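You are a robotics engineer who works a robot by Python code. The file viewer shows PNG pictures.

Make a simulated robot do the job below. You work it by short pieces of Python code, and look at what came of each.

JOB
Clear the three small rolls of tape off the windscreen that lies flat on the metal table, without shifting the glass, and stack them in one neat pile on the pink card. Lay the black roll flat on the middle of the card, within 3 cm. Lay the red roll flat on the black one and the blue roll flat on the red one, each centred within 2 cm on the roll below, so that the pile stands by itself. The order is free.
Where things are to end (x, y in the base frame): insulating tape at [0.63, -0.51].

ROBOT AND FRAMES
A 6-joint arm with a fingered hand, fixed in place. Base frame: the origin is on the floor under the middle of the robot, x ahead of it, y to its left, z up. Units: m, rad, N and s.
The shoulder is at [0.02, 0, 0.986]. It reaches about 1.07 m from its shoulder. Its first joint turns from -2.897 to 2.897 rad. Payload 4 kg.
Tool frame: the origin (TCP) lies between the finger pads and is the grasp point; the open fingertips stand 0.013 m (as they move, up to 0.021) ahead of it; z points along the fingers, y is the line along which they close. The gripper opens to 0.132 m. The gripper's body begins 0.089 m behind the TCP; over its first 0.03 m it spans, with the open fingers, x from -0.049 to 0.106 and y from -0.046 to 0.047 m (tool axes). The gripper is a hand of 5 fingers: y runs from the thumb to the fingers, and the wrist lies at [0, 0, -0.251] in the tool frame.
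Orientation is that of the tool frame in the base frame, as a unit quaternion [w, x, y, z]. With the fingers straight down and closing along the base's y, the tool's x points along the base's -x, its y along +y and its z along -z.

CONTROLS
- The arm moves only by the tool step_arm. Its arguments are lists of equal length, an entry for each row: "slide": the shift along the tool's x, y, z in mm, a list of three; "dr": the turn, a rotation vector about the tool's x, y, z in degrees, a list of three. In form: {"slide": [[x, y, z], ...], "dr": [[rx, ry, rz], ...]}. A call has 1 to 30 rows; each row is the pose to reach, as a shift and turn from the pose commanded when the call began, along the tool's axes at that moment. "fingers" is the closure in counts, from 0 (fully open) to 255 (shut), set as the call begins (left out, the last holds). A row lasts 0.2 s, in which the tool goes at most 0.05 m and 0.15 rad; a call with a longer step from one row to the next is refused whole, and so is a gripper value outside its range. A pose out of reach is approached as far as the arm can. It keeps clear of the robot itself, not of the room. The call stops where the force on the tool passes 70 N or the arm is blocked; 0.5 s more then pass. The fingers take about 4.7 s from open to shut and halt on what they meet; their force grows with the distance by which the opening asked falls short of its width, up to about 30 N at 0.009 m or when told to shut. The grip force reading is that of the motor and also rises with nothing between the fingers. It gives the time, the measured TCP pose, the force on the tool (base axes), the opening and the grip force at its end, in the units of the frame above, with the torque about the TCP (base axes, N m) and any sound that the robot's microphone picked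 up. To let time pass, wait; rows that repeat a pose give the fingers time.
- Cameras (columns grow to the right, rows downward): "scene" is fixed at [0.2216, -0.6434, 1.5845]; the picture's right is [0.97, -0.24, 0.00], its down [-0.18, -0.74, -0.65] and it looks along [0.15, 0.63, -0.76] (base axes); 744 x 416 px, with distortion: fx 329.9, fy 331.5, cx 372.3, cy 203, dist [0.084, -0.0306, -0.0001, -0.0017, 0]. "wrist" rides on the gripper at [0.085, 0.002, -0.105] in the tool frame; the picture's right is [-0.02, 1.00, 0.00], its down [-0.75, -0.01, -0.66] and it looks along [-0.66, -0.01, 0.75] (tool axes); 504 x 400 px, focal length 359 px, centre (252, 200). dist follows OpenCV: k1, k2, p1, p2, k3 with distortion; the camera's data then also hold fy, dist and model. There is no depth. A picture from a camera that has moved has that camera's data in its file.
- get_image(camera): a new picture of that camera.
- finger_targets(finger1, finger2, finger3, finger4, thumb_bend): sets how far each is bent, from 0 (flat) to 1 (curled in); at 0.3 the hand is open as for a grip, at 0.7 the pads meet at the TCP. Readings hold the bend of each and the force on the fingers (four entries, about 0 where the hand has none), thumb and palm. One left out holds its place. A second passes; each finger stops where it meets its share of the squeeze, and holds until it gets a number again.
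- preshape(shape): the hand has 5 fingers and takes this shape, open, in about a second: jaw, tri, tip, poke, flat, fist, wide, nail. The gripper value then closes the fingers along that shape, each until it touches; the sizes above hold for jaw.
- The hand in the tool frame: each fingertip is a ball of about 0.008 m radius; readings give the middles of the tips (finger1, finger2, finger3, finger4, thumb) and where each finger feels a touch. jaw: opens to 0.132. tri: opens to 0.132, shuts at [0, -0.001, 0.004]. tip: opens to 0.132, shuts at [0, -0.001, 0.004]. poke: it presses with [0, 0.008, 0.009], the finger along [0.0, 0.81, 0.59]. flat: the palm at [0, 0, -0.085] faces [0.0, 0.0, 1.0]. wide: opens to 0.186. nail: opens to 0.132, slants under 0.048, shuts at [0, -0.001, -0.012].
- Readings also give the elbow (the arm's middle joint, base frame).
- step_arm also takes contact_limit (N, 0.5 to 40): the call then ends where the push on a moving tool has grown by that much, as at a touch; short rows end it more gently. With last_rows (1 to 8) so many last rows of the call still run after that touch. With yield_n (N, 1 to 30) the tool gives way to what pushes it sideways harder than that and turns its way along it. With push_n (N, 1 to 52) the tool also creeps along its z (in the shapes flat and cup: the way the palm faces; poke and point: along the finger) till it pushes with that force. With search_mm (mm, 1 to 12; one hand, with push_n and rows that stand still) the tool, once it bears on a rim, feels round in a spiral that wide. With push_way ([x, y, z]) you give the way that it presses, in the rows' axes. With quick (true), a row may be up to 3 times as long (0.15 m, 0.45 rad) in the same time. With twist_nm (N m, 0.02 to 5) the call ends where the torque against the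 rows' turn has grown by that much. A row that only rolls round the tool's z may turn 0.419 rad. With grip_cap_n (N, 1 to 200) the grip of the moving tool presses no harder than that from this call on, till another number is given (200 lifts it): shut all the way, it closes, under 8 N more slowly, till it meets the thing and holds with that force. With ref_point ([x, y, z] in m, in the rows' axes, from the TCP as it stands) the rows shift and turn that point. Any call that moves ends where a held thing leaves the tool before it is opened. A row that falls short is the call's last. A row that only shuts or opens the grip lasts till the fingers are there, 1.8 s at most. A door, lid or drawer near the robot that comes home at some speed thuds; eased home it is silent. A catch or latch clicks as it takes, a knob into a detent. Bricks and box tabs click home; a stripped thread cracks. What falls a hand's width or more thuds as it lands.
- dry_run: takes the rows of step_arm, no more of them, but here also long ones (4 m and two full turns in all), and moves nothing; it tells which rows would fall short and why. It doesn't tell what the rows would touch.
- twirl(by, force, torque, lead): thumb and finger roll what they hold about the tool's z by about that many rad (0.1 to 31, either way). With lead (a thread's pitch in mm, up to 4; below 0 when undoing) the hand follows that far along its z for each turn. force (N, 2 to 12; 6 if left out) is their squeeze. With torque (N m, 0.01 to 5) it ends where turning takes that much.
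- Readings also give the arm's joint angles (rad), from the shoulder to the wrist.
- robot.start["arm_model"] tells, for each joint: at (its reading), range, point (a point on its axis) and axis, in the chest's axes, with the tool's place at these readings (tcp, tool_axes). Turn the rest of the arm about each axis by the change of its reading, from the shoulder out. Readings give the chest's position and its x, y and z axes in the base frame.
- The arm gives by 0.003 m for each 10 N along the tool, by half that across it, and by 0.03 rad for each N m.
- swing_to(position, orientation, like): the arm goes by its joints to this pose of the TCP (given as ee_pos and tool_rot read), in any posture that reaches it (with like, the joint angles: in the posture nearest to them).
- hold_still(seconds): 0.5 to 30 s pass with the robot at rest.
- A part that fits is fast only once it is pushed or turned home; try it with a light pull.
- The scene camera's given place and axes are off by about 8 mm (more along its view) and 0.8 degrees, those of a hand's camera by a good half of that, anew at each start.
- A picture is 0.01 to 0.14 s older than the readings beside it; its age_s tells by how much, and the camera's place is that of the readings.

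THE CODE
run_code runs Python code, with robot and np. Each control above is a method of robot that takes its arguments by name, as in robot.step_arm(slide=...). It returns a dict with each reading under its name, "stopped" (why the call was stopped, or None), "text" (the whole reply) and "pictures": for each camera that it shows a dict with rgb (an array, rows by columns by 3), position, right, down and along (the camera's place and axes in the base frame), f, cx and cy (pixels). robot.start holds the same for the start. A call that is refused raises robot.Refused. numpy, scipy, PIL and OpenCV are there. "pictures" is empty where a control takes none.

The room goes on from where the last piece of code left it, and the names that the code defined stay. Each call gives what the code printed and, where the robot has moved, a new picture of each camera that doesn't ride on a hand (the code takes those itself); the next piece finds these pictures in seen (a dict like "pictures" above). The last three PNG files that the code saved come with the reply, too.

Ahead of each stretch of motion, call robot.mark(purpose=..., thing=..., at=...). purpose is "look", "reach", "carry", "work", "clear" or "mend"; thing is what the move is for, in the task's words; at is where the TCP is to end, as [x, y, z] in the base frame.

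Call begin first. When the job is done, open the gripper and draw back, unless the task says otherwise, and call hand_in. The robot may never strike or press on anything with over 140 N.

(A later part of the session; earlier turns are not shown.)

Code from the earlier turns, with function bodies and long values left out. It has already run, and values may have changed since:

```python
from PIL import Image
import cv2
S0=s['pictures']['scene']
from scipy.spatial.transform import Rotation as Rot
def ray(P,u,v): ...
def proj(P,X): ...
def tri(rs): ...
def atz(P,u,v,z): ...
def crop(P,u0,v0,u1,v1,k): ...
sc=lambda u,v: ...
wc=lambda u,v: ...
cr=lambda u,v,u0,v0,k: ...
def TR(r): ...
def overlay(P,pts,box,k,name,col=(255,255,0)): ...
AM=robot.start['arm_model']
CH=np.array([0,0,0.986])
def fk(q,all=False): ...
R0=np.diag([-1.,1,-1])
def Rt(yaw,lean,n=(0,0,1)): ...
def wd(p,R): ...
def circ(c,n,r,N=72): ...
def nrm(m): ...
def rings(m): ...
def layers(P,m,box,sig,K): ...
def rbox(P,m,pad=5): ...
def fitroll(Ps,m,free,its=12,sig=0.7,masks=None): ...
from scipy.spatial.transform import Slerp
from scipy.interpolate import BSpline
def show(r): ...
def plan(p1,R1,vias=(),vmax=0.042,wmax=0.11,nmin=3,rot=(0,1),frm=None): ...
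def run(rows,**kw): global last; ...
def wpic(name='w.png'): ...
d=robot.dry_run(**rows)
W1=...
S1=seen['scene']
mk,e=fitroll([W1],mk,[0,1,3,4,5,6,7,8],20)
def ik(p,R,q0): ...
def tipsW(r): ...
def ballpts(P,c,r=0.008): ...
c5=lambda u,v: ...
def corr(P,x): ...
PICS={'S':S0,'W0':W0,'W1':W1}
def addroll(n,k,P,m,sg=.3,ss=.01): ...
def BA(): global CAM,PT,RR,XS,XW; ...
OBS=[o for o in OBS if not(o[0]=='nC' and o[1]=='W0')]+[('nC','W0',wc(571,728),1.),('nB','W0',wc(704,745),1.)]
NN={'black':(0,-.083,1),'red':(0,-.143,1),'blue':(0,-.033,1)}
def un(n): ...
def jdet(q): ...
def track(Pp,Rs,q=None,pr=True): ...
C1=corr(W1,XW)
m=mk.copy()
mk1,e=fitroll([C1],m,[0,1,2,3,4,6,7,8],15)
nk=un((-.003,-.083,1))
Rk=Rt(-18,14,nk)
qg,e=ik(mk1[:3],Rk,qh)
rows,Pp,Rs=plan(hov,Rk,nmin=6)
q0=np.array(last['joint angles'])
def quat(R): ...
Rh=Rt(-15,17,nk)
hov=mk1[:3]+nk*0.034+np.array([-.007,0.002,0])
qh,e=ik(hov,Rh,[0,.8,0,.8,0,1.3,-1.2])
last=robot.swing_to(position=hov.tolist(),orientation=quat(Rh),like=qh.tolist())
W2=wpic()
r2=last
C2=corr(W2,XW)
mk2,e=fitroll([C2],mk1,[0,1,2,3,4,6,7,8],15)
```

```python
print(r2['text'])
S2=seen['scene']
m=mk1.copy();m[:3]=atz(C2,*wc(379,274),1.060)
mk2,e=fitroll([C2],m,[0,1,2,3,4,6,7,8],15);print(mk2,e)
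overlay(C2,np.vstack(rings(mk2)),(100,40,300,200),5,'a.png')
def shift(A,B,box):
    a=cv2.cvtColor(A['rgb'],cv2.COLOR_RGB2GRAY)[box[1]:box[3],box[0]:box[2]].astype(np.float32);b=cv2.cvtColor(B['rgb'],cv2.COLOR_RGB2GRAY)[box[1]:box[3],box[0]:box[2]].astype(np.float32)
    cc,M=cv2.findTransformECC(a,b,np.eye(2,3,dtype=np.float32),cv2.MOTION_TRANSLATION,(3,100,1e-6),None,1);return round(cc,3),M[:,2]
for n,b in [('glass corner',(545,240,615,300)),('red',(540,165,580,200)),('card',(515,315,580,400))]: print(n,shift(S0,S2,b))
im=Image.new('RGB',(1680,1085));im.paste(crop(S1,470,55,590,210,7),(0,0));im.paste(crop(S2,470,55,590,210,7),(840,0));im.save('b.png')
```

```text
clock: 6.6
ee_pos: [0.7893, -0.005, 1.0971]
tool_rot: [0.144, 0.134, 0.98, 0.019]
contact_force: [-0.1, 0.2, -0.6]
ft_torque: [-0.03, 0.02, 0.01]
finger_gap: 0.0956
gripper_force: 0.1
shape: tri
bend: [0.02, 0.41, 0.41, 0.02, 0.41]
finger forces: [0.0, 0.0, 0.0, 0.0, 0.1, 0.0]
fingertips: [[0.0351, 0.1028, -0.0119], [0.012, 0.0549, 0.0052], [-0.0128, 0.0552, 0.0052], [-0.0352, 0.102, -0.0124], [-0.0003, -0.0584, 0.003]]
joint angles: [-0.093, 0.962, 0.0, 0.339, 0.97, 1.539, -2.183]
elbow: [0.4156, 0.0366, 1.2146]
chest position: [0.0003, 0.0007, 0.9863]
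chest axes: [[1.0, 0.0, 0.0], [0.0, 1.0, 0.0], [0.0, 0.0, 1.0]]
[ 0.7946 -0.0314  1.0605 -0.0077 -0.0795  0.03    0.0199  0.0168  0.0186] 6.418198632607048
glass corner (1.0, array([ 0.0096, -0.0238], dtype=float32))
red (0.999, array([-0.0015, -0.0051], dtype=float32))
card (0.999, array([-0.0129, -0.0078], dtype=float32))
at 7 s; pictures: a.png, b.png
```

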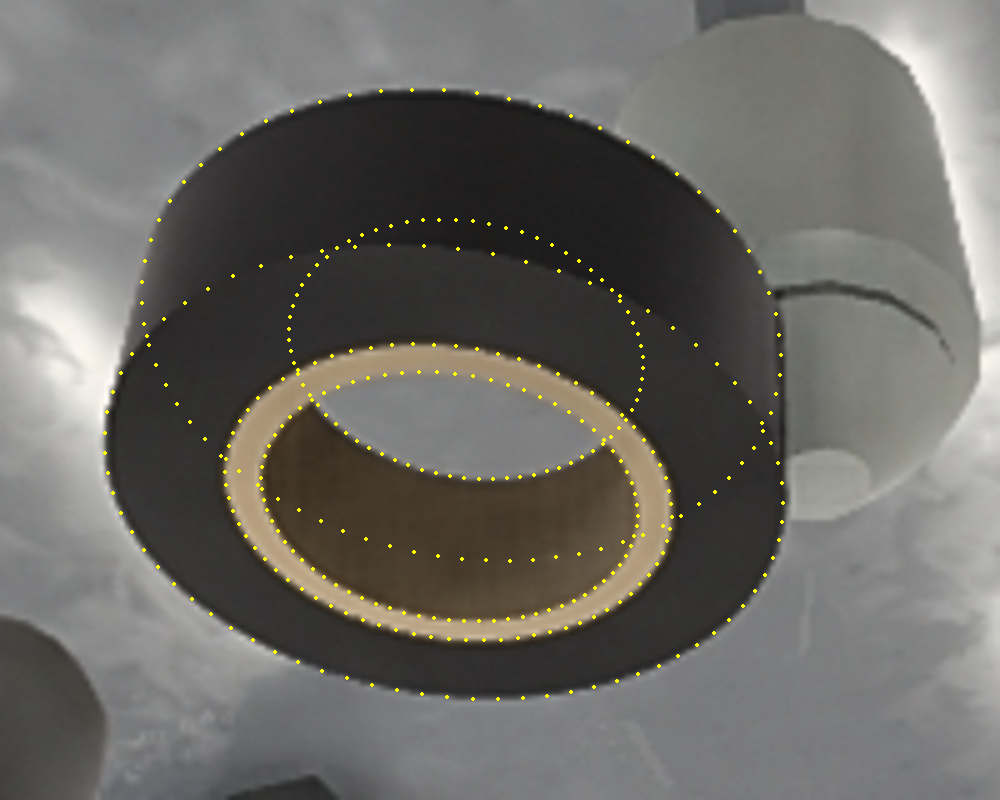

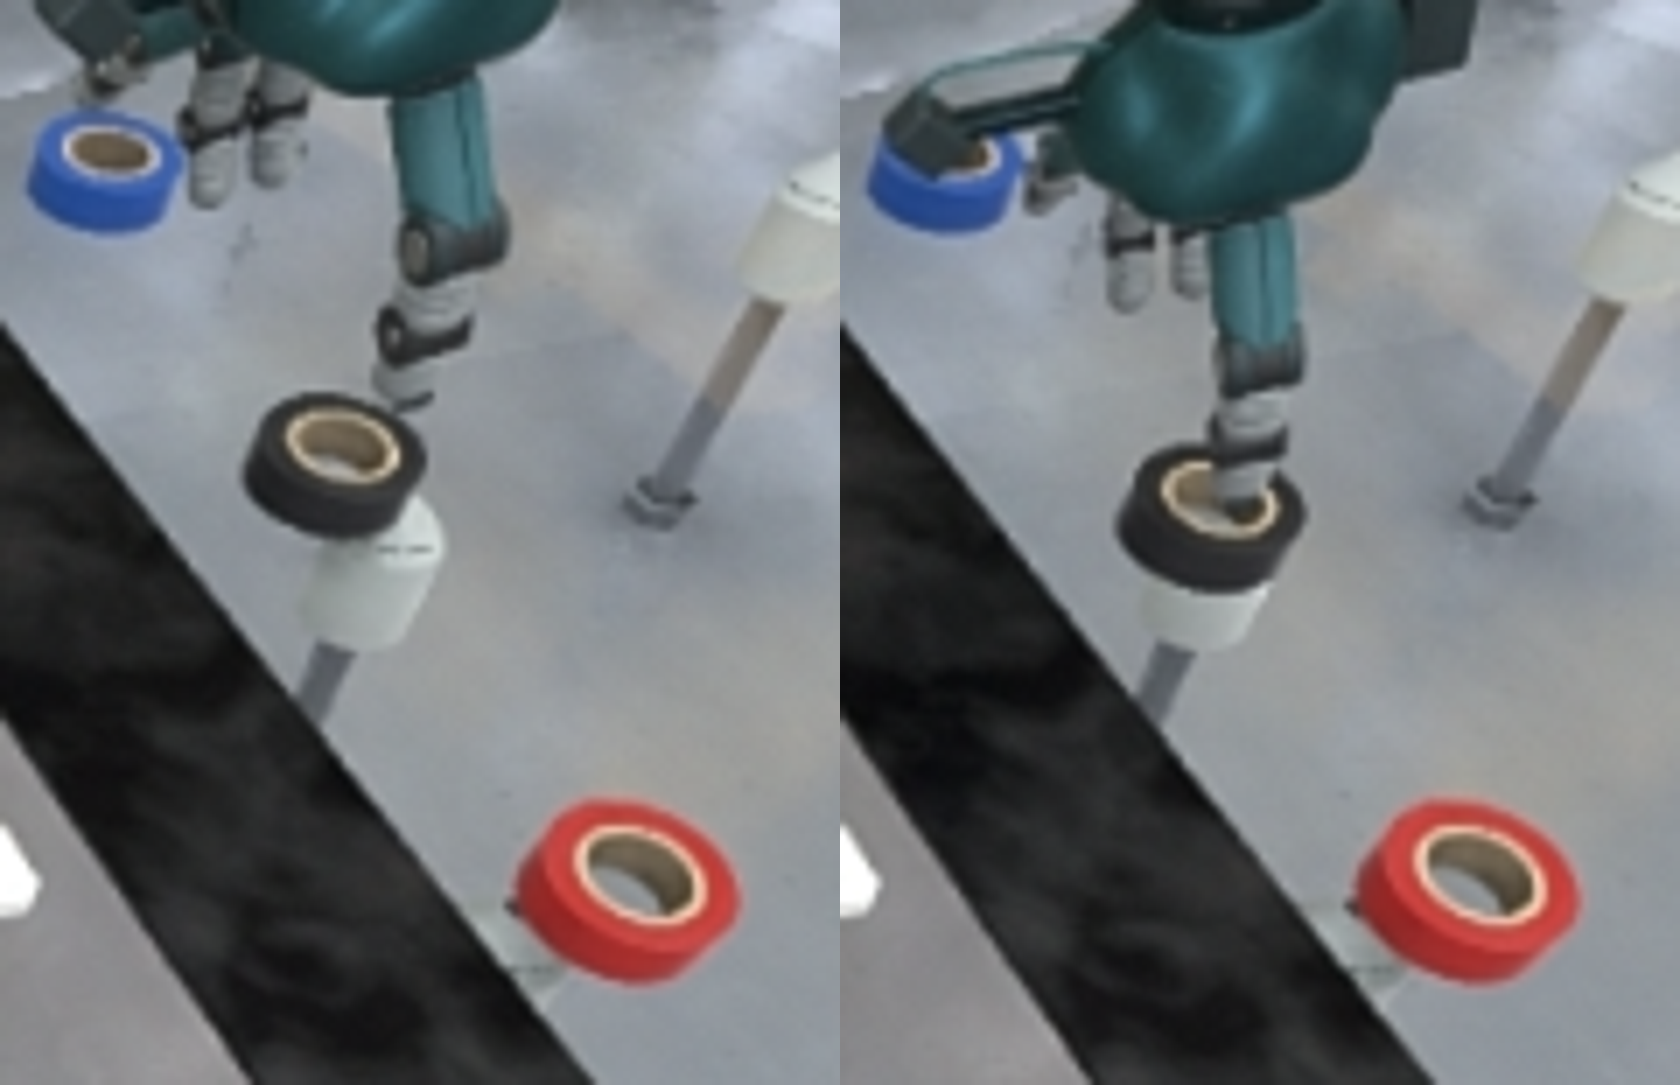

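```python
AX=[un(a) if np.linalg.norm(a)>.5 else None for a in AM['axis']];PTS=np.array(AM['point']);AT=np.array(AM['at']);IDX=[0,1,3,4,5,6]
LO=np.array(AM['range'])[:,0];HI=np.array(AM['range'])[:,1];TA=np.array(AM['tool_axes']).T;TC=np.array(AM['tcp'])
KK=[None if a is None else np.array([[0,-a[2],a[1]],[a[2],0,-a[0]],[-a[1],a[0],0]]) for a in AX]
def fkj(q):
    R=np.eye(3);t=np.zeros(3);A=[];P=[]
    for i in IDX:
        A.append(R@AX[i]);P.append(R@PTS[i]+t);d=q[i]-AT[i]
        Ri=np.eye(3)+np.sin(d)*KK[i]+(1-np.cos(d))*KK[i]@KK[i]
        t=R@(PTS[i]-Ri@PTS[i])+t;R=R@Ri
    p=R@TC+t;A=np.array(A);J=np.vstack([np.cross(A,p-np.array(P)).T,A.T])
    return p+CH,R@TA,J
WT=np.array([1,1,1,.3,.3,.3])
def ik(p,R,q0):
    q=np.array(q0,float)
    for it in range(80):
        pp,RR,J=fkj(q);e=np.r_[p-pp,Rot.from_matrix(R@RR.T).as_rotvec()]*WT
        if np.linalg.norm(e)<1e-6:break
        J=J*WT[:,None];d=J.T@np.linalg.solve(J@J.T+(1e-6+0.02*np.linalg.norm(e))*np.eye(6),e)
        q[IDX]+=d*min(1,.2/np.abs(d).max());q=np.clip(q,LO,HI)
    return q,np.linalg.norm(e)
def jdet(q): return np.linalg.det(fkj(q)[2])
def sols(p,R):
    out=[];a=-np.arctan2(p[1],p[0]-.02);yaw=np.arctan2(-R[0,1],R[1,1])
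    for j5 in (-1.3,-.7,0,.7,1.3):
        q,e=ik(p,R,[a,1.,0,.5,j5,1.45,-1.56-a-yaw-j5])
        if e<1e-4 and all(np.abs(q-o).max()>.05 for o in out): out.append(q)
    return out
fmt=lambda L:' | '.join('J4 %.2f J5 %.2f J7 %.2f d %.3f'%(q[3],q[4],q[6],jdet(q)) for q in L)
print(d.keys())
for z in (.87,.95,1.05):
  for l in (10,17):
    for y in (0,10,20,30,45):
        print('card',z,l,y,fmt(sols(np.array([.634,-.514,z]),Rt(y,l))))
EST={'black':mk2[:3],'red':np.array([.789,-.216,1.038]),'blue':np.array([.797,.197,1.073])}
for n,yaws,ls in [('black',(0,-15,-30),(8,10,13,17)),('red',(-25,-35,-45,-55),(13,15,17,20)),('blue',(25,15,5,-5),(13,15,17,20))]:
    for l in ls:
        for y in yaws: print(n,l,y,fmt(sols(EST[n],Rt(y,l,NN[n]))))
```

```text
dict_keys(['stopped', 'text', 'every row is in reach', 'fingertips at the last pose, as now bent (base frame)', 'pictures'])
card 0.87 10 0 J4 0.22 J5 -1.03 J7 -1.37 d 0.020 | J4 0.78 J5 -0.30 J7 -2.05 d -0.025
card 0.87 10 10 J4 0.32 J5 -0.93 J7 -1.65 d 0.015 | J4 0.71 J5 -0.41 J7 -2.13 d -0.017
card 0.87 10 20 
card 0.87 10 30 
card 0.87 10 45 
card 0.87 17 0 J4 0.06 J5 -1.31 J7 -1.12 d 0.029 | J4 0.95 J5 -0.37 J7 -2.04 d -0.043
card 0.87 17 10 J4 0.19 J5 -1.21 J7 -1.40 d 0.024 | J4 0.85 J5 -0.50 J7 -2.11 d -0.032
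card 0.87 17 20 J4 0.40 J5 -1.01 J7 -1.79 d 0.012 | J4 0.68 J5 -0.71 J7 -2.10 d -0.013
card 0.87 17 30 
card 0.87 17 45 
card 0.95 10 0 
card 0.95 10 10 
card 0.95 10 20 
card 0.95 10 30 
card 0.95 10 45 
card 0.95 17 0 J4 0.32 J5 -1.10 J7 -1.33 d 0.018 | J4 0.78 J5 -0.53 J7 -1.88 d -0.021
card 0.95 17 10 
card 0.95 17 20 
card 0.95 17 30 
card 0.95 17 45 
card 1.05 10 0 
card 1.05 10 10 
card 1.05 10 20 
card 1.05 10 30 
card 1.05 10 45 
card 1.05 17 0 
card 1.05 17 10 
card 1.05 17 20 
card 1.05 17 30 
card 1.05 17 45 
black 8 0 J4 0.16 J5 0.44 J7 -2.02 d 0.004
black 8 -15 J4 0.29 J5 0.40 J7 -1.71 d 0.005
black 8 -30 J4 0.36 J5 0.17 J7 -1.24 d 0.003
black 10 0 J4 0.23 J5 0.66 J7 -2.21 d 0.010
black 10 -15 J4 0.34 J5 0.60 J7 -1.89 d 0.009
black 10 -30 J4 0.51 J5 -0.21 J7 -0.89 d 0.001 | J4 0.53 J5 -0.06 J7 -1.03 d -0.001 | J4 0.49 J5 0.27 J7 -1.32 d 0.002
black 13 0 J4 0.22 J5 0.90 J7 -2.43 d 0.016
black 13 -15 J4 0.44 J5 -0.78 J7 -0.65 d 0.010 | J4 0.71 J5 -0.19 J7 -1.18 d -0.009 | J4 0.32 J5 0.86 J7 -2.12 d 0.015
black 13 -30 J4 0.36 J5 -0.74 J7 -0.41 d 0.012 | J4 0.66 J5 0.20 J7 -1.25 d -0.006 | J4 0.48 J5 0.64 J7 -1.65 d 0.007
black 17 0 J4 0.34 J5 -1.14 J7 -0.59 d 0.019 | J4 0.86 J5 -0.31 J7 -1.36 d -0.021 | J4 0.15 J5 1.15 J7 -2.66 d 0.021
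black 17 -15 J4 0.27 J5 -1.13 J7 -0.32 d 0.020 | J4 0.87 J5 -0.05 J7 -1.30 d -0.022 | J4 0.24 J5 1.13 J7 -2.37 d 0.021
black 17 -30 J4 0.23 J5 -1.03 J7 -0.13 d 0.019 | J4 0.80 J5 0.24 J7 -1.27 d -0.016 | J4 0.39 J5 0.99 J7 -1.96 d 0.015
red 13 -25 
red 13 -35 
red 13 -45 
red 13 -55 
red 15 -25 J4 0.05 J5 0.59 J7 -1.93 d 0.005
red 15 -35 J4 0.19 J5 0.57 J7 -1.74 d 0.008
red 15 -45 J4 0.42 J5 -0.26 J7 -0.82 d 0.001 | J4 0.45 J5 -0.16 J7 -0.90 d -0.001 | J4 0.34 J5 0.39 J7 -1.39 d 0.004
red 15 -55 
red 17 -25 J4 0.48 J5 -0.67 J7 -0.82 d 0.004 | J4 0.59 J5 -0.48 J7 -0.99 d -0.004 | J4 0.09 J5 0.78 J7 -2.11 d 0.011
red 17 -35 J4 0.37 J5 -0.70 J7 -0.60 d 0.009 | J4 0.63 J5 -0.20 J7 -1.05 d -0.009 | J4 0.20 J5 0.75 J7 -1.90 d 0.012
red 17 -45 J4 0.29 J5 -0.62 J7 -0.49 d 0.009 | J4 0.58 J5 0.08 J7 -1.11 d -0.006 | J4 0.35 J5 0.59 J7 -1.57 d 0.007
red 17 -55 J4 0.16 J5 -0.44 J7 -0.47 d 0.004
red 20 -25 J4 0.27 J5 -1.01 J7 -0.48 d 0.018 | J4 0.79 J5 -0.25 J7 -1.19 d -0.020 | J4 0.07 J5 0.99 J7 -2.29 d 0.017
red 20 -35 J4 0.22 J5 -0.96 J7 -0.35 d 0.017 | J4 0.77 J5 -0.06 J7 -1.17 d -0.019 | J4 0.17 J5 0.96 J7 -2.08 d 0.017
red 20 -45 J4 0.17 J5 -0.85 J7 -0.27 d 0.015 | J4 0.70 J5 0.16 J7 -1.17 d -0.014 | J4 0.31 J5 0.84 J7 -1.79 d 0.013
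red 20 -55 J4 0.08 J5 -0.66 J7 -0.26 d 0.008
blue 13 25 
blue 13 15 
blue 13 5 J4 0.30 J5 -0.13 J7 -1.29 d 0.001
blue 13 -5 
blue 15 25 
blue 15 15 J4 0.20 J5 0.55 J7 -2.08 d 0.007
blue 15 5 J4 0.28 J5 -0.51 J7 -0.95 d 0.006 | J4 0.51 J5 0.11 J7 -1.50 d -0.004 | J4 0.37 J5 0.45 J7 -1.81 d 0.004
blue 15 -5 J4 0.10 J5 -0.41 J7 -0.86 d 0.002
blue 17 25 J4 0.04 J5 0.66 J7 -2.36 d 0.007
blue 17 15 J4 0.34 J5 -0.71 J7 -0.95 d 0.009 | J4 0.63 J5 -0.19 J7 -1.42 d -0.009 | J4 0.18 J5 0.74 J7 -2.25 d 0.011
blue 17 5 J4 0.22 J5 -0.72 J7 -0.76 d 0.011 | J4 0.63 J5 0.09 J7 -1.48 d -0.010 | J4 0.30 J5 0.70 J7 -2.03 d 0.010
blue 17 -5 J4 0.10 J5 -0.63 J7 -0.66 d 0.008
blue 20 25 J4 0.33 J5 -0.92 J7 -0.94 d 0.014 | J4 0.72 J5 -0.36 J7 -1.47 d -0.015
blue 20 15 J4 0.21 J5 -0.96 J7 -0.71 d 0.017 | J4 0.77 J5 -0.12 J7 -1.48 d -0.020 | J4 0.11 J5 0.95 J7 -2.44 d 0.017
blue 20 5 J4 0.13 J5 -0.93 J7 -0.55 d 0.016 | J4 0.76 J5 0.09 J7 -1.47 d -0.019 | J4 0.21 J5 0.95 J7 -2.26 d 0.017
blue 20 -5 J4 0.04 J5 -0.84 J7 -0.46 d 0.012 | J4 0.69 J5 0.35 J7 -1.51 d -0.013 | J4 0.35 J5 0.85 J7 -1.98 d 0.012
at 7 s; pictures: none, as the robot has not moved
```

```python
GP=np.array([0,0.001,0.0052]);H=0.019
def grasp_pose(top,n,yaw,lean,clear=0.0017):
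    R=Rt(yaw,lean,n);hh=0.008+clear+0.0122*np.sin(np.radians(lean))
    return np.array(top)-un(n)*(H-hh)-R@GP,R,hh
nk=un((-.006,-.081,1))
pg,Rg,hk=grasp_pose(mk2[:3],nk,-15,11)
rows,Pp,Rs=plan(pg,Rg,vias=[pg+nk*0.03+[-.004,0,0]],nmin=8)
track(Pp,Rs);d=robot.dry_run(**rows);print(d['text'],pg,hk)
if 'every row' in d['text']:
    robot.mark(purpose='reach',thing='black roll of tape',at=pg.tolist())
    run(rows,contact_limit=4)
    W3=wpic();r3=last;C3=corr(W3,XW)
    mk3,e=fitroll([C3],mk2,[0,1,2,3,4,6,7,8],12);print(mk3,e)
    p,R=TR(last);print('roll in tool',R.T@(mk3[:3]-nk*(H-hk)-p),'tip heights',(tipsW(last)-mk3[:3])@nk+H)
```

```text
[ 0.789 -0.005  1.097] [-0.09  0.96  0.    0.34  0.98  1.54 -2.19] 0.0 0.0164
[ 0.789 -0.007  1.096] [-0.09  0.96  0.    0.34  0.97  1.54 -2.18] 0.0 0.0161
[ 0.789 -0.013  1.094] [-0.08  0.96  0.    0.35  0.93  1.55 -2.15] 0.0 0.0154
[ 0.79  -0.02   1.089] [-0.06  0.97  0.    0.35  0.88  1.56 -2.12] 0.0 0.0146
[ 0.79  -0.026  1.083] [-0.05  0.97  0.    0.35  0.85  1.58 -2.1 ] 0.0 0.0139
[ 0.791 -0.03   1.076] [-0.04  0.98  0.    0.35  0.82  1.59 -2.08] 0.0 0.0134
[ 0.792 -0.032  1.067] [-0.03  1.    0.    0.35  0.79  1.6  -2.06] 0.0 0.0129
[ 0.793 -0.032  1.061] [-0.03  1.01  0.    0.34  0.76  1.6  -2.04] 0.0 0.0125
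[ 0.793 -0.032  1.059] [-0.03  1.01  0.    0.34  0.76  1.61 -2.03] 0.0 0.0124
every row is in reach
fingertips at the last pose, as now bent (base frame): [[0.785, 0.076, 1.072], [0.797, 0.025, 1.055], [0.82, 0.019, 1.06], [0.851, 0.057, 1.084], [0.779, -0.087, 1.05]] [ 0.7934 -0.0319  1.0586] 0.012027869743593846
stopped None t 9.3
  ee_pos [0.7943, -0.0313, 1.058]
  tool_rot [0.091, 0.136, 0.986, 0.03]
  contact_force [-0.3, 0.3, -0.2]
  finger_gap 0.0956
  gripper_force 0.0
  bend [0.02, 0.41, 0.41, 0.02, 0.41]
  finger forces [0.0, 0.0, 0.0, 0.0, 0.0, 0.1]
  fingertips [[0.0351, 0.1028, -0.0119], [0.012, 0.0549, 0.0052], [-0.0128, 0.0552, 0.0052], [-0.0352, 0.102, -0.0124], [-0.0003, -0.0584, 0.003]]
  joint angles [-0.024, 1.012, 0.0, 0.337, 0.75, 1.613, -2.019]
[ 0.7956 -0.0322  1.061  -0.0094 -0.0781  0.03    0.0198  0.0168  0.0185] 6.522344164637034
roll in tool [-0.0007 -0.0003  0.0041] tip heights [0.0215 0.0089 0.0135 0.0352 0.0128]
at 9 s; pictures: scene, w.png
```

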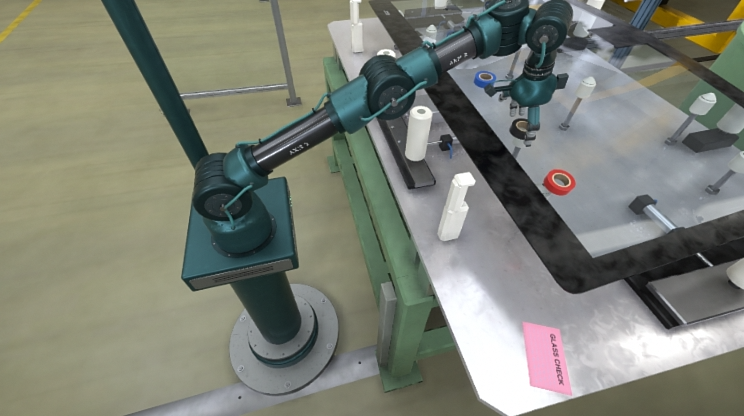

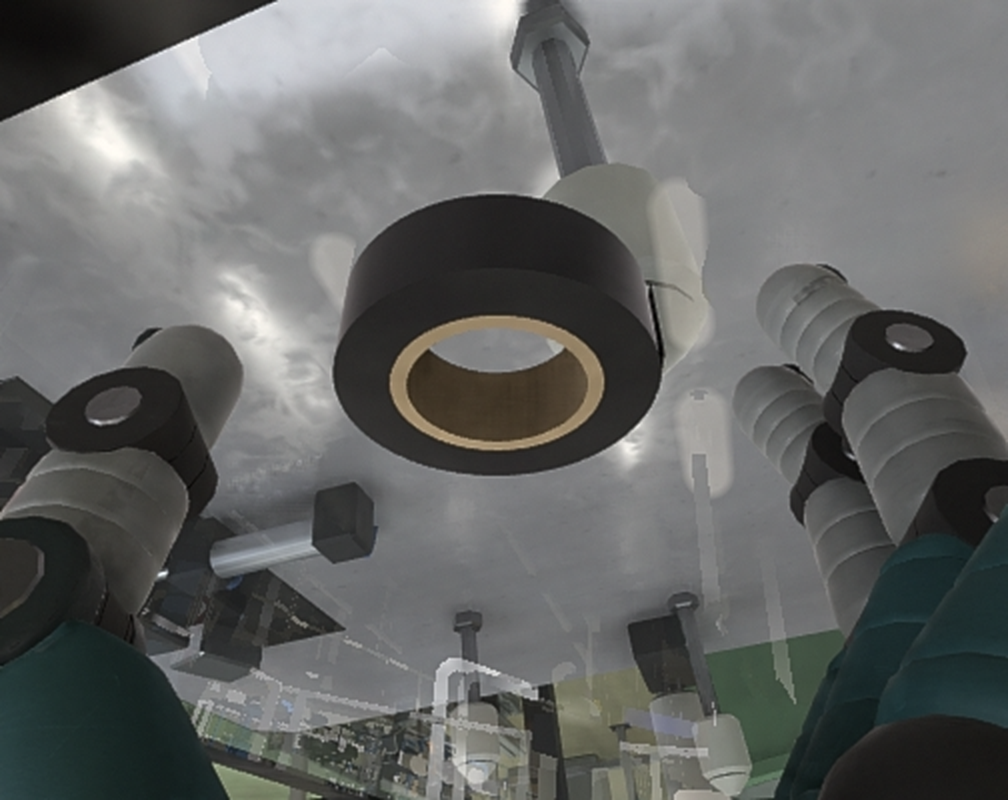

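```python
still=lambda n=1:dict(slide=[[0,0,0]]*n,dr=[[0,0,0]]*n)
run(still(),fingers=170,grip_cap_n=10);print(last['text'])
W4=wpic();r4=last;C4=corr(W4,XW)
def fmask(C,r):
    M=np.ones(C['rgb'].shape[:2],np.uint8);p,R=TR(r)
    for i,s in ((1,1),(2,1),(4,-1)):
        t=np.array(r['fingertips'][i])
        pts=np.vstack([ballpts(C,R@(t+k*np.array([0,s*.6,-.8]))+p,.012) for k in (0,.02,.04)])
        cv2.fillConvexPoly(M,cv2.convexHull(proj(C,pts).astype(np.int32)),0)
    return M>0
mk4,e=fitroll([C4],mk3,[0,1,2,3,4],12,masks=[fmask(C4,r4)]);print(mk4,e)
```

```text
stopped None t 11.3
  ee_pos [0.7944, -0.0313, 1.058]
  tool_rot [0.091, 0.136, 0.986, 0.03]
  contact_force [0.3, 0.0, 0.2]
  finger_gap 0.0535
  gripper_force 9.9
  bend [0.13, 0.58, 0.56, 0.13, 0.51]
  finger forces [0.0, 3.1, 5.5, 0.1, 9.0, 0.0]
  fingertips [[0.0352, 0.0914, -0.0033], [0.0119, 0.0286, 0.0048], [-0.0124, 0.0309, 0.0053], [-0.0348, 0.0911, -0.0029], [-0.0002, -0.042, 0.0026]]
  joint angles [-0.024, 1.012, 0.0, 0.337, 0.75, 1.613, -2.019]
clock: 11.3
ee_pos: [0.7944, -0.0313, 1.058]
tool_rot: [0.091, 0.136, 0.986, 0.03]
contact_force: [0.3, 0.0, 0.2]
mean force: [-0.19, -0.16, 0.11]
ft_torque: [-0.02, 0.02, 0.0]
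finger_gap: 0.0535
gripper_force: 9.9
shape: tri
bend: [0.13, 0.58, 0.56, 0.13, 0.51]
finger forces: [0.0, 3.1, 5.5, 0.1, 9.0, 0.0]
fingertips: [[0.0352, 0.0914, -0.0033], [0.0119, 0.0286, 0.0048], [-0.0124, 0.0309, 0.0053], [-0.0348, 0.0911, -0.0029], [-0.0002, -0.042, 0.0026]]
touch: [-, [0.0094, 0.0229, 0.0051], [-0.0115, 0.025, 0.005], -, [0.0001, -0.0343, 0.0031]]
joint angles: [-0.024, 1.012, 0.0, 0.337, 0.75, 1.613, -2.019]
elbow: [0.4273, 0.0092, 1.1939]
joints allow a turn about the tool's z of: [5.061, -0.873]
chest position: [0.0003, 0.0007, 0.9863]
chest axes: [[1.0, 0.0, 0.0], [0.0, 1.0, 0.0], [0.0, 0.0, 1.0]]
[ 0.7954 -0.0369  1.0599 -0.0127 -0.0795  0.03    0.0198  0.0168  0.0185] 6.542627222053769
at 11 s; pictures: scene, w.png
```

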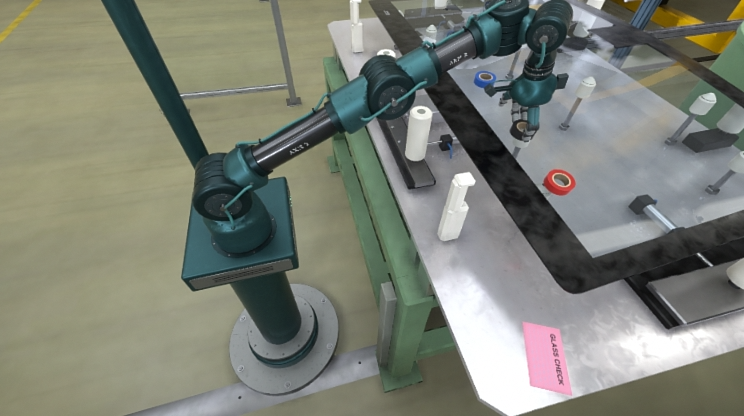

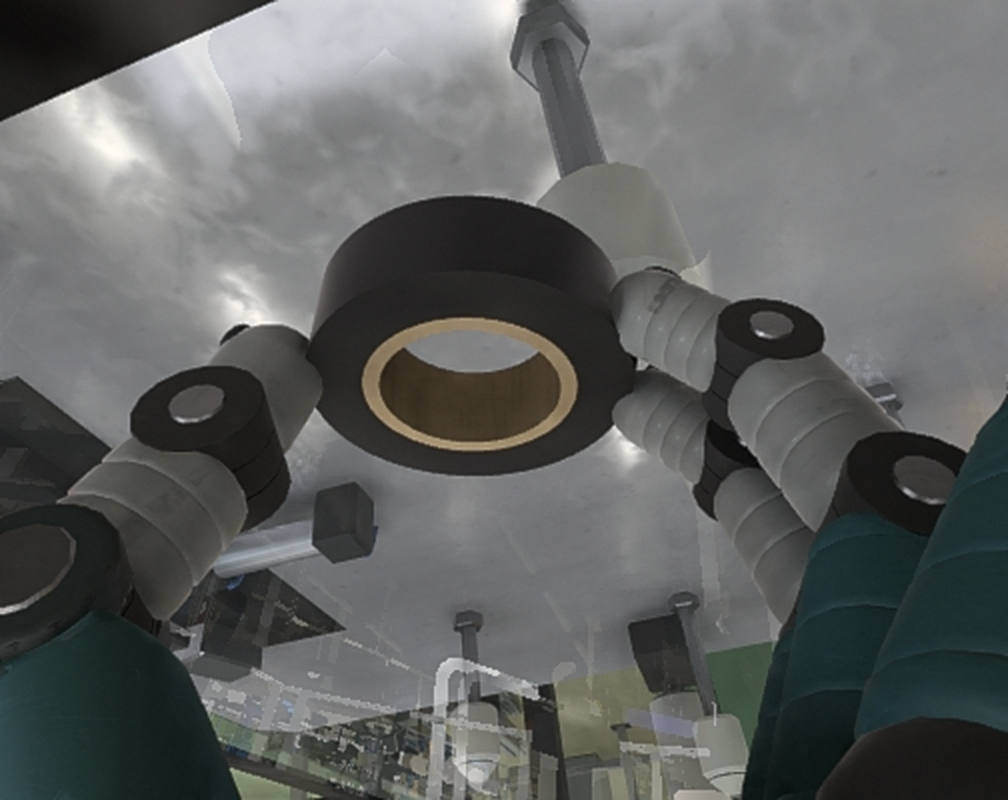

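```python
import inspect
PICS['W2']=W2;PICS['W3']=W3;PICS['W4']=W4
OBS+=[('nC','W2',wc(441,523),1.2),('nB','W2',wc(644,507),1.2),('nC','W3',wc(467,620),1.2),('nB','W3',wc(683,601),1.2),('nD','W1',wc(497,58),1.5),('nD','W3',wc(551,45),1.5)]
addroll('black2','W2',C2,mk2,ss=.004);addroll('black2','W3',C3,mk3,ss=.004)
OBS+=[('post','S',sc(1161,445),1),('post','W0',wc(712,447),1)]
BA();print('card',np.mean([PT['c%d'%i] for i in (1,2,3,4)],0))
for n,a,b in [('corner',(1425,732),(340,478)),('corner2',(1410,722),(355,472)),('corner3',(1445,733),(331,492))]:
    print(n,tri([ray(CAM['S'],*sc(*a)),ray(CAM['W0'],*wc(*b))]))
p,R=TR(r4);inh=R.T@(mk4[:3]-p),R.T@nrm(mk4);print(inh,np.degrees(np.arcsin(inh[1][:2])))
```

```text
XS [-0.0003 -0.0058 -0.0029  0.0004  0.0203 -0.0025] XW [ 0.0007 -0.0001  0.0009 -0.0041  0.004   0.0003] R 0.030591163229557586 0.00026294534683396264 rms 0.36754027550553653 1.8481122871998008
black [ 0.7997 -0.0033  1.0597] [0.0017 0.0008 0.0018]
black2 [ 0.7975 -0.0325  1.0589] [0.0014 0.0008 0.0013]
blue [0.8055 0.207  1.0652] [0.0101 0.0141 0.0092]
c1 [ 0.6344 -0.4445  0.8475] [0.0043 0.0023 0.0065]
c2 [ 0.7028 -0.476   0.8496] [0.005  0.0024 0.0065]
c3 [ 0.6488 -0.5933  0.8493] [0.0048 0.0035 0.0068]
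c4 [ 0.579  -0.5596  0.8495] [0.004  0.0032 0.0067]
glassin [ 0.7735 -0.3912  0.9841] [0.0048 0.0018 0.0045]
nA [1.1489 0.1562 0.8555] [0.0117 0.0064 0.0094]
nB [ 1.4366 -0.0044  0.8601] [0.0084 0.0032 0.0052]
nC [ 1.3727 -0.2192  0.861 ] [0.0062 0.0027 0.0046]
nD [ 0.8541 -0.0034  0.8235] [0.0208 0.0024 0.0411]
post [ 0.5563 -0.188   1.0695] [0.0044 0.0028 0.0049]
red [ 0.7977 -0.2133  1.0334] [0.0036 0.0019 0.0033]
tA [1.1481 0.1567 1.0421] [0.0093 0.0051 0.0049]
tB [ 1.4362 -0.0034  1.0364] [0.0091 0.0038 0.0048]
card [ 0.6412 -0.5183  0.849 ]
corner (array([ 0.6946, -0.4431,  0.9613]), [0.000252440278007153, 0.00025244027800686995])
corner2 (array([ 0.692 , -0.4313,  0.9568]), [6.694755628315807e-05, 6.6947556283007e-05])
corner3 (array([ 0.7024, -0.4502,  0.9698]), [0.0006361288058087297, 0.0006361288058087549])
(array([-0.0028, -0.005 , -0.0019]), array([-0.1805,  0.0042, -0.9836])) [-10.3992   0.2409]
at 11 s; pictures: none, as the robot has not moved
```

```python
def plan2(way,vmax=0.045,wmax=0.11,nmin=4,frm=None,a0=.25,a1=.3,deg=3):
    p0,Rc=frm if frm is not None else TR(last)
    C=np.array([np.r_[p,Rot.from_matrix(R@R0.T).as_rotvec()] for p,R in [(p0,Rc)]+list(way)]);k=min(deg,len(C)-1)
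    kn=np.r_[np.zeros(k),np.linspace(0,1,len(C)-k+1),np.ones(k)]
    Q=BSpline(kn,C,k)(np.linspace(0,1,600));D=np.diff(Q,axis=0)
    s=np.r_[0,np.cumsum(np.sqrt((D[:,:3]**2).sum(1)+.09*(D[:,3:]**2).sum(1))+1e-12)];s/=s[-1]
    tt=np.linspace(0,1,401)
    v=np.sin(np.clip(np.minimum(tt/a0,(1-tt)/a1),0,1)*np.pi/2)**1.2+0.02;F=np.r_[0,np.cumsum((v[1:]+v[:-1])/2)];F/=F[-1]
    for N in range(nmin,31):
        f=np.interp(np.arange(N+1)/N,tt,F)
        X=np.stack([np.interp(f,s,Q[:,i]) for i in range(6)],1);Pp=X[:,:3];Rs=Rot.from_rotvec(X[:,3:])*Rot.from_matrix(R0)
        if np.linalg.norm(np.diff(Pp,axis=0),axis=1).max()<=vmax and (Rs[:-1].inv()*Rs[1:]).magnitude().max()<=wmax: break
    return dict(slide=((Pp[1:]-p0)@Rc*1000).round(2).tolist(),dr=np.degrees((Rot.from_matrix(Rc).inv()*Rs[1:]).as_rotvec()).round(3).tolist()),Pp,Rs.as_matrix()
def seg(a,b,r,n=5): return [np.r_[np.array(a)+(np.array(b)-a)*t,r] for t in np.linspace(0,1,n)]
HS=[]
for x in (.035,-.035): HS+=seg((x,.103,-.008),(x,.095,-.04),.014)+seg((x,.095,-.04),(x,.04,-.09),.016)
for x in (.012,-.012): HS+=seg((x,.055,.005),(x,.07,-.04),.009)+seg((x,.07,-.04),(x,.04,-.09),.014)
HS+=seg((0,-.058,.003),(0,-.072,-.04),.01)+seg((0,-.072,-.04),(0,-.035,-.09),.016)
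HS+=[np.r_[x,y,-.11,.022] for x in(-.03,0,.03) for y in (-.026,0,.026)]+[np.r_[0,0,-.135,.055],np.r_[.093,0,-.112,.025],np.r_[-.07,0,-.125,.025]]
HS=np.array(HS)
gz=lambda y:np.interp(y,[-.45,-.39,-.215,-.03,.2,.35],[.968,.986,1.017,1.0415,1.054,1.056])
def clear(p,R,rolls=()):
    X=HS[:,:3]@R.T+p;r=HS[:,3]
    gx=np.maximum(X[:,0],.688);gy=np.maximum(X[:,1],-.452)
    out=[(np.sqrt((X[:,0]-gx)**2+(X[:,1]-gy)**2+(X[:,2]-gz(gy))**2)-r).min()]
    cyl=lambda c,rad:(np.hypot(np.maximum(np.hypot(X[:,0]-c[0],X[:,1]-c[1])-rad,0),np.maximum(X[:,2]-c[2],0))-r).min()
    out.append(min(cyl((.553,-.19,1.08),.03),cyl((.56,.05,1.1),.03)))
    return np.array(out+[cyl(c,.031) for c in rolls]).round(3)
def track(Pp,Rs,q=None,rolls=()):
    q=np.array(last['joint angles'] if q is None else q)
    for i,(p,R) in enumerate(zip(Pp,Rs)):
        if i:
            sl=Slerp([0,1],Rot.from_matrix([Rs[i-1],R]))
            for t in (.25,.5,.75): q,e=ik(Pp[i-1]*(1-t)+p*t,sl(t).as_matrix(),q)
        q,e=ik(p,R,q);print(p.round(3),q[IDX].round(2),round(e,4),round(jdet(q),4),clear(p,R,rolls))
    return q
def place_pose(inh,top,yaw):
    c,n=inh
    A=Rot.align_vectors([[0,0,1],[-np.sin(np.radians(yaw)),np.cos(np.radians(yaw)),0]],[n,[0,1,0]],weights=[1e4,1])[0].as_matrix()
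    return np.array(top)-A@c,A
TGT=np.array([.633,-.513])
pp,Rp=place_pose(inh,[*TGT,.85+H],0);print(pp)
p,R=TR(last)
way=[(p+[-.008,-.003,.035],R),((.745,-.06,1.135),Rt(-15,8,(0,-.05,1))),((.68,-.24,1.14),Rt(-12,5)),((.60,-.42,1.11),Rt(-5,6)),((.59,-.485,1.02),Rt(0,9)),(pp+[-.025,.005,.075],Rp),(pp+[-.006,0.001,.028],Rp)]
rows,Pp,Rs=plan2(way);q=track(Pp,Rs,rolls=[EST['red']]);d=robot.dry_run(**rows);print(d['text'])
```

```text
[ 0.6306 -0.508   0.8666]
[ 0.794 -0.031  1.058] [-0.02  1.02  0.33  0.74  1.62 -2.01] 0.0 0.012 [0.002 0.096 0.084]
[ 0.793 -0.032  1.064] [-0.02  1.    0.34  0.71  1.62 -1.98] 0.0 0.0114 [0.008 0.097 0.087]
[ 0.787 -0.035  1.08 ] [-0.01  0.97  0.38  0.63  1.62 -1.92] 0.0 0.0097 [0.025 0.103 0.091]
[ 0.772 -0.047  1.103] [ 0.02  0.9   0.45  0.53  1.63 -1.85] 0.0 0.0079 [0.048 0.115 0.094]
[ 0.751 -0.073  1.122] [ 0.06  0.83  0.54  0.46  1.63 -1.82] 0.0 0.0068 [0.067 0.132 0.095]
[ 0.731 -0.11   1.131] [ 0.12  0.78  0.61  0.41  1.63 -1.84] 0.0 0.0061 [0.08  0.131 0.095]
[ 0.713 -0.151  1.135] [ 0.18  0.75  0.66  0.38  1.62 -1.9 ] 0.0 0.0057 [0.088 0.118 0.1  ]
[ 0.696 -0.193  1.136] [ 0.24  0.74  0.69  0.39  1.62 -1.98] 0.0 0.0056 [0.094 0.115 0.109]
[ 0.68  -0.235  1.135] [ 0.3   0.73  0.7   0.42  1.62 -2.09] 0.0 0.006 [0.098 0.099 0.103]
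[ 0.663 -0.276  1.131] [ 0.36  0.74  0.7   0.49  1.62 -2.24] 0.0 0.0069 [0.103 0.072 0.103]
[ 0.645 -0.317  1.125] [ 0.41  0.76  0.68  0.57  1.62 -2.4 ] 0.0 0.0084 [0.106 0.054 0.103]
[ 0.629 -0.358  1.116] [ 0.47  0.79  0.65  0.67  1.63 -2.58] 0.0 0.0105 [0.105 0.051 0.113]
[ 0.613 -0.397  1.102] [ 0.52  0.83  0.59  0.77  1.64 -2.76] 0.0 0.0129 [0.102 0.067 0.132]
[ 0.601 -0.433  1.08 ] [ 0.57  0.9   0.52  0.89  1.65 -2.96] 0.0 0.0161 [0.092 0.095 0.152]
[ 0.595 -0.462  1.047] [ 0.61  0.98  0.43  0.99  1.66 -3.  ] 0.0389 0.0188 [0.074 0.124 0.169]
[ 0.596 -0.482  1.008] [ 0.63  1.08  0.32  1.04  1.67 -3.  ] 0.0673 0.0201 [0.053 0.145 0.182]
[ 0.602 -0.495  0.97 ] [ 0.64  1.17  0.22  1.06  1.69 -3.  ] 0.0789 0.0201 [0.039 0.158 0.189]
[ 0.61  -0.502  0.937] [ 0.65  1.26  0.12  1.05  1.7  -3.  ] 0.0772 0.019 [0.035 0.166 0.189]
[ 0.618 -0.505  0.913] [ 0.65  1.32  0.05  1.02  1.7  -3.  ] 0.0685 0.0173 [0.03  0.17  0.187]
[ 0.623 -0.507  0.899] [ 0.64  1.36  0.03  1.    1.7  -3.  ] 0.0632 0.0167 [0.027 0.172 0.185]
[ 0.625 -0.507  0.895] [ 0.64  1.37  0.03  0.99  1.7  -3.  ] 0.0622 0.0165 [0.025 0.173 0.184]
would fall short: row 14, 15, 16, 17, 18, 19, 20 (row 14: joint 6 at its end (1 is at the shoulder); short by 0.022 m and 0.017 rad; another posture of the arm reaches the last pose)
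fingertips at the last pose, as now bent (base frame): [[0.59, -0.417, 0.891], [0.614, -0.479, 0.887], [0.638, -0.476, 0.892], [0.659, -0.416, 0.904], [0.626, -0.549, 0.891]]
at 11 s; pictures: scene
```

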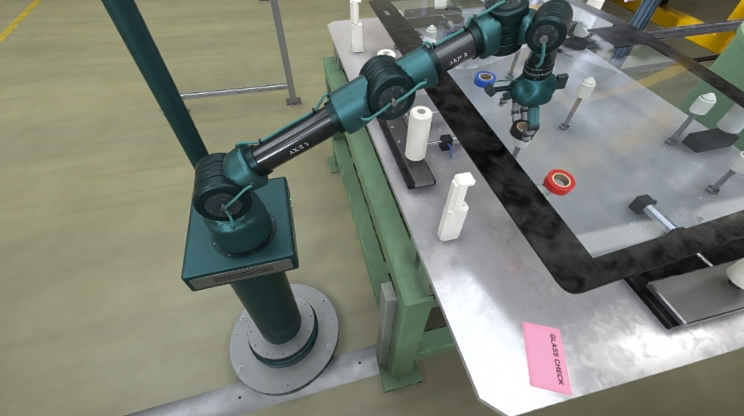

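```python
yawof=lambda R:np.arctan2(-R[0,1],R[1,1])
def ikx(x,q0):
    q=np.array(q0,float);q[4],q[5]=x[3],x[4]
    for it in range(60):
        p,R,J=fkj(q);e=np.r_[x[:3]-p,x[5]-yawof(R)]
        if np.linalg.norm(e)<1e-7:break
        Jr=J[np.ix_([0,1,2,5],[0,1,2,5])];d=Jr.T@np.linalg.solve(Jr@Jr.T+1e-6*np.eye(4),e)
        q[[0,1,3,6]]+=d*min(1,.2/np.abs(d).max())
    return q
def xof(p,R,j5):
    a=-np.arctan2(p[1],p[0]-.02)
    L=[q for q in sols(np.array(p),R) if jdet(q)>0];q=min(L,key=lambda q:abs(q[4]-j5))
    return np.r_[p,q[4],q[5],yawof(R)]
def xv(p,j5,j6,yaw): return np.r_[p,j5,j6,np.radians(yaw)]
def plan3(way,vmax=0.045,wmax=0.11,nmin=4,frm=None,q0=None,a0=.25,a1=.3,deg=3):
    p0,Rc=frm if frm is not None else TR(last)
    q0=ik(p0,Rc,last['joint angles'] if q0 is None else q0)[0]
    C=np.array([np.r_[p0,q0[4],q0[5],yawof(Rc)]]+list(way));k=min(deg,len(C)-1)
    kn=np.r_[np.zeros(k),np.linspace(0,1,len(C)-k+1),np.ones(k)]
    Q=BSpline(kn,C,k)(np.linspace(0,1,600));D=np.diff(Q,axis=0)
    s=np.r_[0,np.cumsum(np.linalg.norm(D*[1,1,1,.08,.2,.2],axis=1)+1e-12)];s/=s[-1]
    tt=np.linspace(0,1,401)
    v=np.sin(np.clip(np.minimum(tt/a0,(1-tt)/a1),0,1)*np.pi/2)**1.2+0.02;F=np.r_[0,np.cumsum((v[1:]+v[:-1])/2)];F/=F[-1]
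    for N in range(nmin,31):
        f=np.interp(np.arange(N+1)/N,tt,F)
        X=np.stack([np.interp(f,s,Q[:,i]) for i in range(6)],1);Pp=X[:,:3]
        if N<30 and np.linalg.norm(np.diff(Pp,axis=0),axis=1).max()>vmax: continue
        q=q0;RL=[]
        for x in X: q=ikx(x,q);RL.append(fkj(q)[1])
        Rs=Rot.from_matrix(RL)
        if (Rs[:-1].inv()*Rs[1:]).magnitude().max()<=wmax: break
    return dict(slide=((Pp[1:]-p0)@Rc*1000).round(2).tolist(),dr=np.degrees((Rot.from_matrix(Rc).inv()*Rs[1:]).as_rotvec()).round(3).tolist()),Pp,Rs.as_matrix()
def track(Pp,Rs,q=None,rolls=(),pr=True):
    q=np.array(last['joint angles'] if q is None else q);em=0
    for i,(p,R) in enumerate(zip(Pp,Rs)):
        if i:
            sl=Slerp([0,1],Rot.from_matrix([Rs[i-1],R]))
            for t in (.25,.5,.75): q,e=ik(Pp[i-1]*(1-t)+p*t,sl(t).as_matrix(),q)
        q,e=ik(p,R,q);em=max(em,e)
        if pr: print(p.round(3),np.degrees(np.arcsin(R[:2,2])).round(1),q[IDX].round(2),round(e,4),round(jdet(q),4),clear(p,R,rolls))
    return q,em
def robust(Pp,Rs,q=None,a=.006):
    print('robust',[(round(float(o[0][4]),2),round(float(o[1]),4)) for o in (track(Pp,Rot.from_rotvec(v).as_matrix()@Rs,q,pr=False) for v in ([a,0,0],[-a,0,0],[0,a,0],[0,-a,0]))])
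pp,Rp=place_pose(inh,[*TGT,.85+H],0)
xe=xof(pp+[-.006,0.001,.028],Rp,-1);xa=xof(pp+[-.027,.006,.07],Rp,-1);print(xe,xa)
p,R=TR(last)
way=[xv(p+[-.008,-.003,.035],.62,1.63,-15),xv((.755,-.06,1.13),.35,1.68,-15),xv((.69,-.24,1.135),-.05,1.67,-13),xv((.61,-.42,1.10),-.5,1.52,-7),xv((.59,-.485,1.01),-.78,1.37,-2),xa,xe]
rows,Pp,Rs=plan3(way);q=track(Pp,Rs,rolls=[EST['red']]);robust(Pp,Rs);d=robot.dry_run(**rows);print(d['text'])
```

```text
[ 0.6246 -0.507   0.8946 -1.1345  1.4191  0.    ] [ 0.6036 -0.502   0.9366 -1.2397  1.4229  0.    ]
[ 0.794 -0.031  1.058] [10.8  2. ] [-0.02  1.02  0.33  0.74  1.62 -2.01] 0.0 0.012 [0.002 0.096 0.084]
[ 0.793 -0.032  1.063] [10.9  2. ] [-0.02  1.01  0.34  0.72  1.62 -1.99] 0.0 0.0115 [0.008 0.097 0.087]
[ 0.788 -0.035  1.08 ] [10.8  2.1] [-0.01  0.97  0.36  0.65  1.63 -1.94] 0.0 0.0102 [0.024 0.103 0.091]
[ 0.775 -0.047  1.102] [9.9 2. ] [ 0.02  0.92  0.42  0.53  1.64 -1.85] 0.0 0.0081 [0.047 0.116 0.092]
[ 0.757 -0.075  1.119] [8.  1.4] [ 0.07  0.86  0.48  0.38  1.66 -1.76] 0.0 0.0064 [0.065 0.135 0.09 ]
[ 0.738 -0.113  1.127] [6.3 0.6] [ 0.14  0.82  0.54  0.26  1.67 -1.71] 0.0 0.0056 [0.076 0.138 0.087]
[ 0.721 -0.154  1.131] [ 5.1 -0.2] [ 0.2   0.8   0.59  0.15  1.67 -1.68] 0.0 0.0051 [0.084 0.124 0.092]
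[ 0.705 -0.196  1.131] [ 4.3 -1. ] [ 0.27  0.78  0.63  0.05  1.66 -1.66] 0.0 0.0047 [0.088 0.121 0.099]
[ 0.689 -0.237  1.129] [ 3.8 -1.6] [ 0.35  0.77  0.66 -0.05  1.65 -1.65] 0.0 0.0043 [0.091 0.105 0.091]
[ 0.672 -0.278  1.124] [ 3.7 -2.2] [ 0.42  0.76  0.68 -0.15  1.63 -1.64] 0.0 0.0038 [0.094 0.076 0.088]
[ 0.655 -0.319  1.117] [ 3.9 -2.6] [ 0.49  0.76  0.71 -0.25  1.6  -1.64] 0.0 0.0032 [0.095 0.056 0.087]
[ 0.638 -0.358  1.108] [ 4.5 -2.7] [ 0.57  0.76  0.72 -0.35  1.57 -1.63] 0.0 0.0025 [0.092 0.052 0.097]
[ 0.622 -0.396  1.093] [ 5.4 -2.6] [ 0.64  0.78  0.73 -0.46  1.53 -1.63] 0.0 0.0018 [0.087 0.067 0.117]
[ 0.608 -0.431  1.071] [ 6.5 -1.9] [ 0.71  0.81  0.73 -0.57  1.48 -1.61] 0.0 0.0012 [0.078 0.094 0.14 ]
[ 0.599 -0.459  1.041] [ 7.7 -0.5] [ 0.77  0.86  0.71 -0.7   1.43 -1.58] 0.0 0.0016 [0.064 0.121 0.162]
[ 0.597 -0.48   1.004] [8.7 1.1] [ 0.82  0.95  0.64 -0.86  1.41 -1.49] 0.0 0.0056 [0.048 0.142 0.179]
[ 0.6   -0.493  0.968] [9.3 1.6] [ 0.85  1.06  0.51 -1.04  1.41 -1.36] 0.0 0.013 [0.039 0.156 0.188]
[ 0.608 -0.501  0.936] [9.9 1.1] [ 0.85  1.16  0.38 -1.14  1.42 -1.27] 0.0 0.0187 [0.036 0.164 0.189]
[ 0.616 -0.505  0.913] [10.2  0.5] [ 0.85  1.22  0.3  -1.16  1.42 -1.25] 0.0 0.021 [0.031 0.169 0.187]
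[ 0.622 -0.506  0.899] [10.4  0.3] [ 0.84  1.25  0.26 -1.14  1.42 -1.26] 0.0 0.0215 [0.027 0.172 0.185]
[ 0.625 -0.507  0.895] [10.4  0.2] [ 0.84  1.26  0.25 -1.13  1.42 -1.27] 0.0 0.0215 [0.025 0.173 0.184]
robust [(0.98, 0.0722), (-1.15, 0.0), (-0.32, 0.0004), (-1.15, 0.0)]
every row is in reach
fingertips at the last pose, as now bent (base frame): [[0.59, -0.417, 0.891], [0.614, -0.479, 0.887], [0.638, -0.476, 0.892], [0.659, -0.416, 0.904], [0.626, -0.549, 0.891]]
at 11 s; pictures: scene
```

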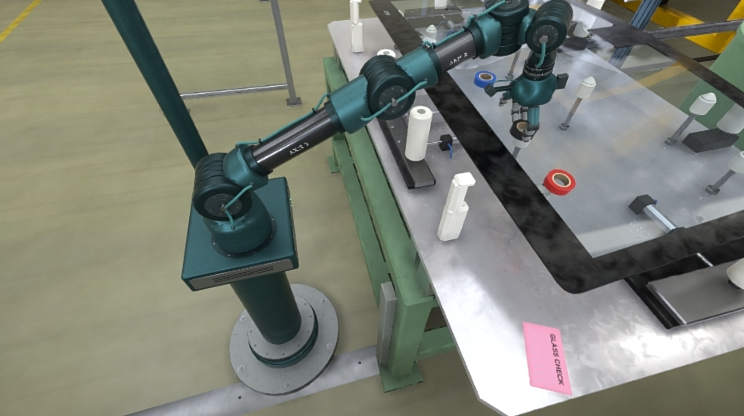

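```python
def robust(Pp,Rs,q=None,a=.008):
    o=[track(Pp,Rot.from_rotvec(v).as_matrix()@Rs,q,pr=False) for v in ([a,0,0],[-a,0,0],[0,a,0],[0,-a,0])]
    print('robust',[(round(float(k[0][4]),2),round(float(k[1]),4)) for k in o])
    return np.ptp([k[0][4] for k in o])<.3 and max(k[1] for k in o)<1e-3
way=[xv(p+[-.010,-.003,.035],.6,1.64,-15),xv((.745,-.06,1.125),.25,1.76,-15),xv((.68,-.24,1.135),-.25,1.77,-13),xv((.605,-.42,1.10),-.8,1.60,-7),xv((.59,-.485,1.01),-1.12,1.46,-2),xa,xe]
rows,Pp,Rs=plan3(way);q=track(Pp,Rs,rolls=[EST['red']]);ok=robust(Pp,Rs);d=robot.dry_run(**rows);print(d['text'])
if ok and 'every row' in d['text']:
    robot.mark(purpose='carry',thing='black roll of tape',at=pp.tolist())
    run(rows);W5=wpic();r5=last
```

```text
[ 0.794 -0.031  1.058] [10.8  2. ] [-0.02  1.02  0.33  0.74  1.62 -2.01] 0.0 0.012 [0.002 0.096 0.084]
[ 0.793 -0.032  1.063] [10.8  2. ] [-0.02  1.01  0.34  0.71  1.62 -1.99] 0.0 0.0115 [0.008 0.097 0.087]
[ 0.786 -0.035  1.079] [10.3  2.3] [-0.01  0.97  0.36  0.64  1.64 -1.93] 0.0 0.01 [0.023 0.103 0.091]
[ 0.772 -0.046  1.099] [8.5 2.6] [ 0.02  0.93  0.4   0.5   1.67 -1.82] 0.0 0.0079 [0.044 0.115 0.092]
[ 0.752 -0.071  1.115] [5.6 2.2] [ 0.08  0.88  0.45  0.32  1.72 -1.7 ] 0.0 0.0066 [0.061 0.134 0.091]
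[ 0.732 -0.107  1.124] [3.2 1.1] [ 0.14  0.85  0.49  0.15  1.75 -1.61] 0.0 0.0065 [0.072 0.13  0.089]
[ 0.714 -0.148  1.128] [ 1.6 -0.2] [ 0.21  0.83  0.53  0.01  1.76 -1.55] 0.0 0.007 [0.081 0.116 0.095]
[ 0.698 -0.19   1.129] [ 0.7 -1.4] [ 0.28  0.81  0.56 -0.11  1.76 -1.51] 0.0 0.0077 [0.086 0.112 0.102]
[ 0.682 -0.231  1.128] [ 0.3 -2.5] [ 0.35  0.8   0.58 -0.23  1.74 -1.47] 0.0 0.0084 [0.09  0.099 0.093]
[ 0.665 -0.273  1.124] [ 0.3 -3.4] [ 0.42  0.8   0.6  -0.35  1.72 -1.44] 0.0 0.0091 [0.091 0.071 0.087]
[ 0.649 -0.313  1.118] [ 0.8 -4.1] [ 0.5   0.8   0.62 -0.48  1.69 -1.41] 0.0 0.0099 [0.09  0.05  0.085]
[ 0.633 -0.353  1.109] [ 1.8 -4.5] [ 0.57  0.81  0.62 -0.6   1.66 -1.39] 0.0 0.0106 [0.087 0.046 0.096]
[ 0.618 -0.392  1.095] [ 3.1 -4.5] [ 0.65  0.83  0.62 -0.73  1.62 -1.36] 0.0 0.0114 [0.083 0.062 0.115]
[ 0.606 -0.427  1.074] [ 4.8 -4. ] [ 0.72  0.87  0.59 -0.86  1.57 -1.33] 0.0 0.0126 [0.076 0.09  0.139]
[ 0.598 -0.457  1.044] [ 6.5 -2.8] [ 0.78  0.93  0.56 -0.99  1.52 -1.29] 0.0 0.0141 [0.063 0.118 0.161]
[ 0.596 -0.478  1.007] [ 8.  -1.3] [ 0.82  1.01  0.49 -1.1   1.47 -1.25] 0.0 0.0163 [0.048 0.14  0.179]
[ 0.6   -0.492  0.969] [ 9.2 -0.2] [ 0.84  1.1   0.41 -1.17  1.44 -1.22] 0.0 0.0189 [0.039 0.155 0.188]
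[ 0.608 -0.5    0.936] [9.9 0.2] [ 0.85  1.17  0.34 -1.19  1.43 -1.22] 0.0 0.0207 [0.036 0.164 0.189]
[ 0.616 -0.505  0.913] [10.2  0.3] [ 0.85  1.22  0.29 -1.17  1.42 -1.24] 0.0 0.0214 [0.031 0.169 0.187]
[ 0.622 -0.506  0.899] [10.4  0.3] [ 0.84  1.25  0.26 -1.14  1.42 -1.26] 0.0 0.0215 [0.027 0.172 0.185]
[ 0.625 -0.507  0.895] [10.4  0.2] [ 0.84  1.26  0.25 -1.13  1.42 -1.27] 0.0 0.0215 [0.025 0.173 0.184]
robust [(-1.11, 0.0), (-1.15, 0.0), (-1.11, 0.0), (-1.16, 0.0)]
every row is in reach
fingertips at the last pose, as now bent (base frame): [[0.59, -0.417, 0.891], [0.614, -0.479, 0.887], [0.638, -0.476, 0.892], [0.659, -0.416, 0.904], [0.626, -0.549, 0.891]]
stopped None t 15.8
  ee_pos [0.6269, -0.5083, 0.8938]
  tool_rot [0.089, 0.0, 0.996, 0.005]
  contact_force [0.9, 0.4, -1.2]
  finger_gap 0.0536
  gripper_force 10.4
  bend [0.25, 0.58, 0.56, 0.25, 0.51]
  finger forces [0.0, 3.2, 5.6, 0.0, 9.1, 0.0]
  fingertips [[0.0346, 0.0783, 0.0047], [0.0119, 0.0286, 0.0048], [-0.0124, 0.0309, 0.0053], [-0.0357, 0.0793, 0.0035], [-0.0002, -0.042, 0.0026]]
  joint angles [0.838, 1.258, 0.0, 0.269, -1.107, 1.415, -1.3]
at 16 s; pictures: scene, w.png
```

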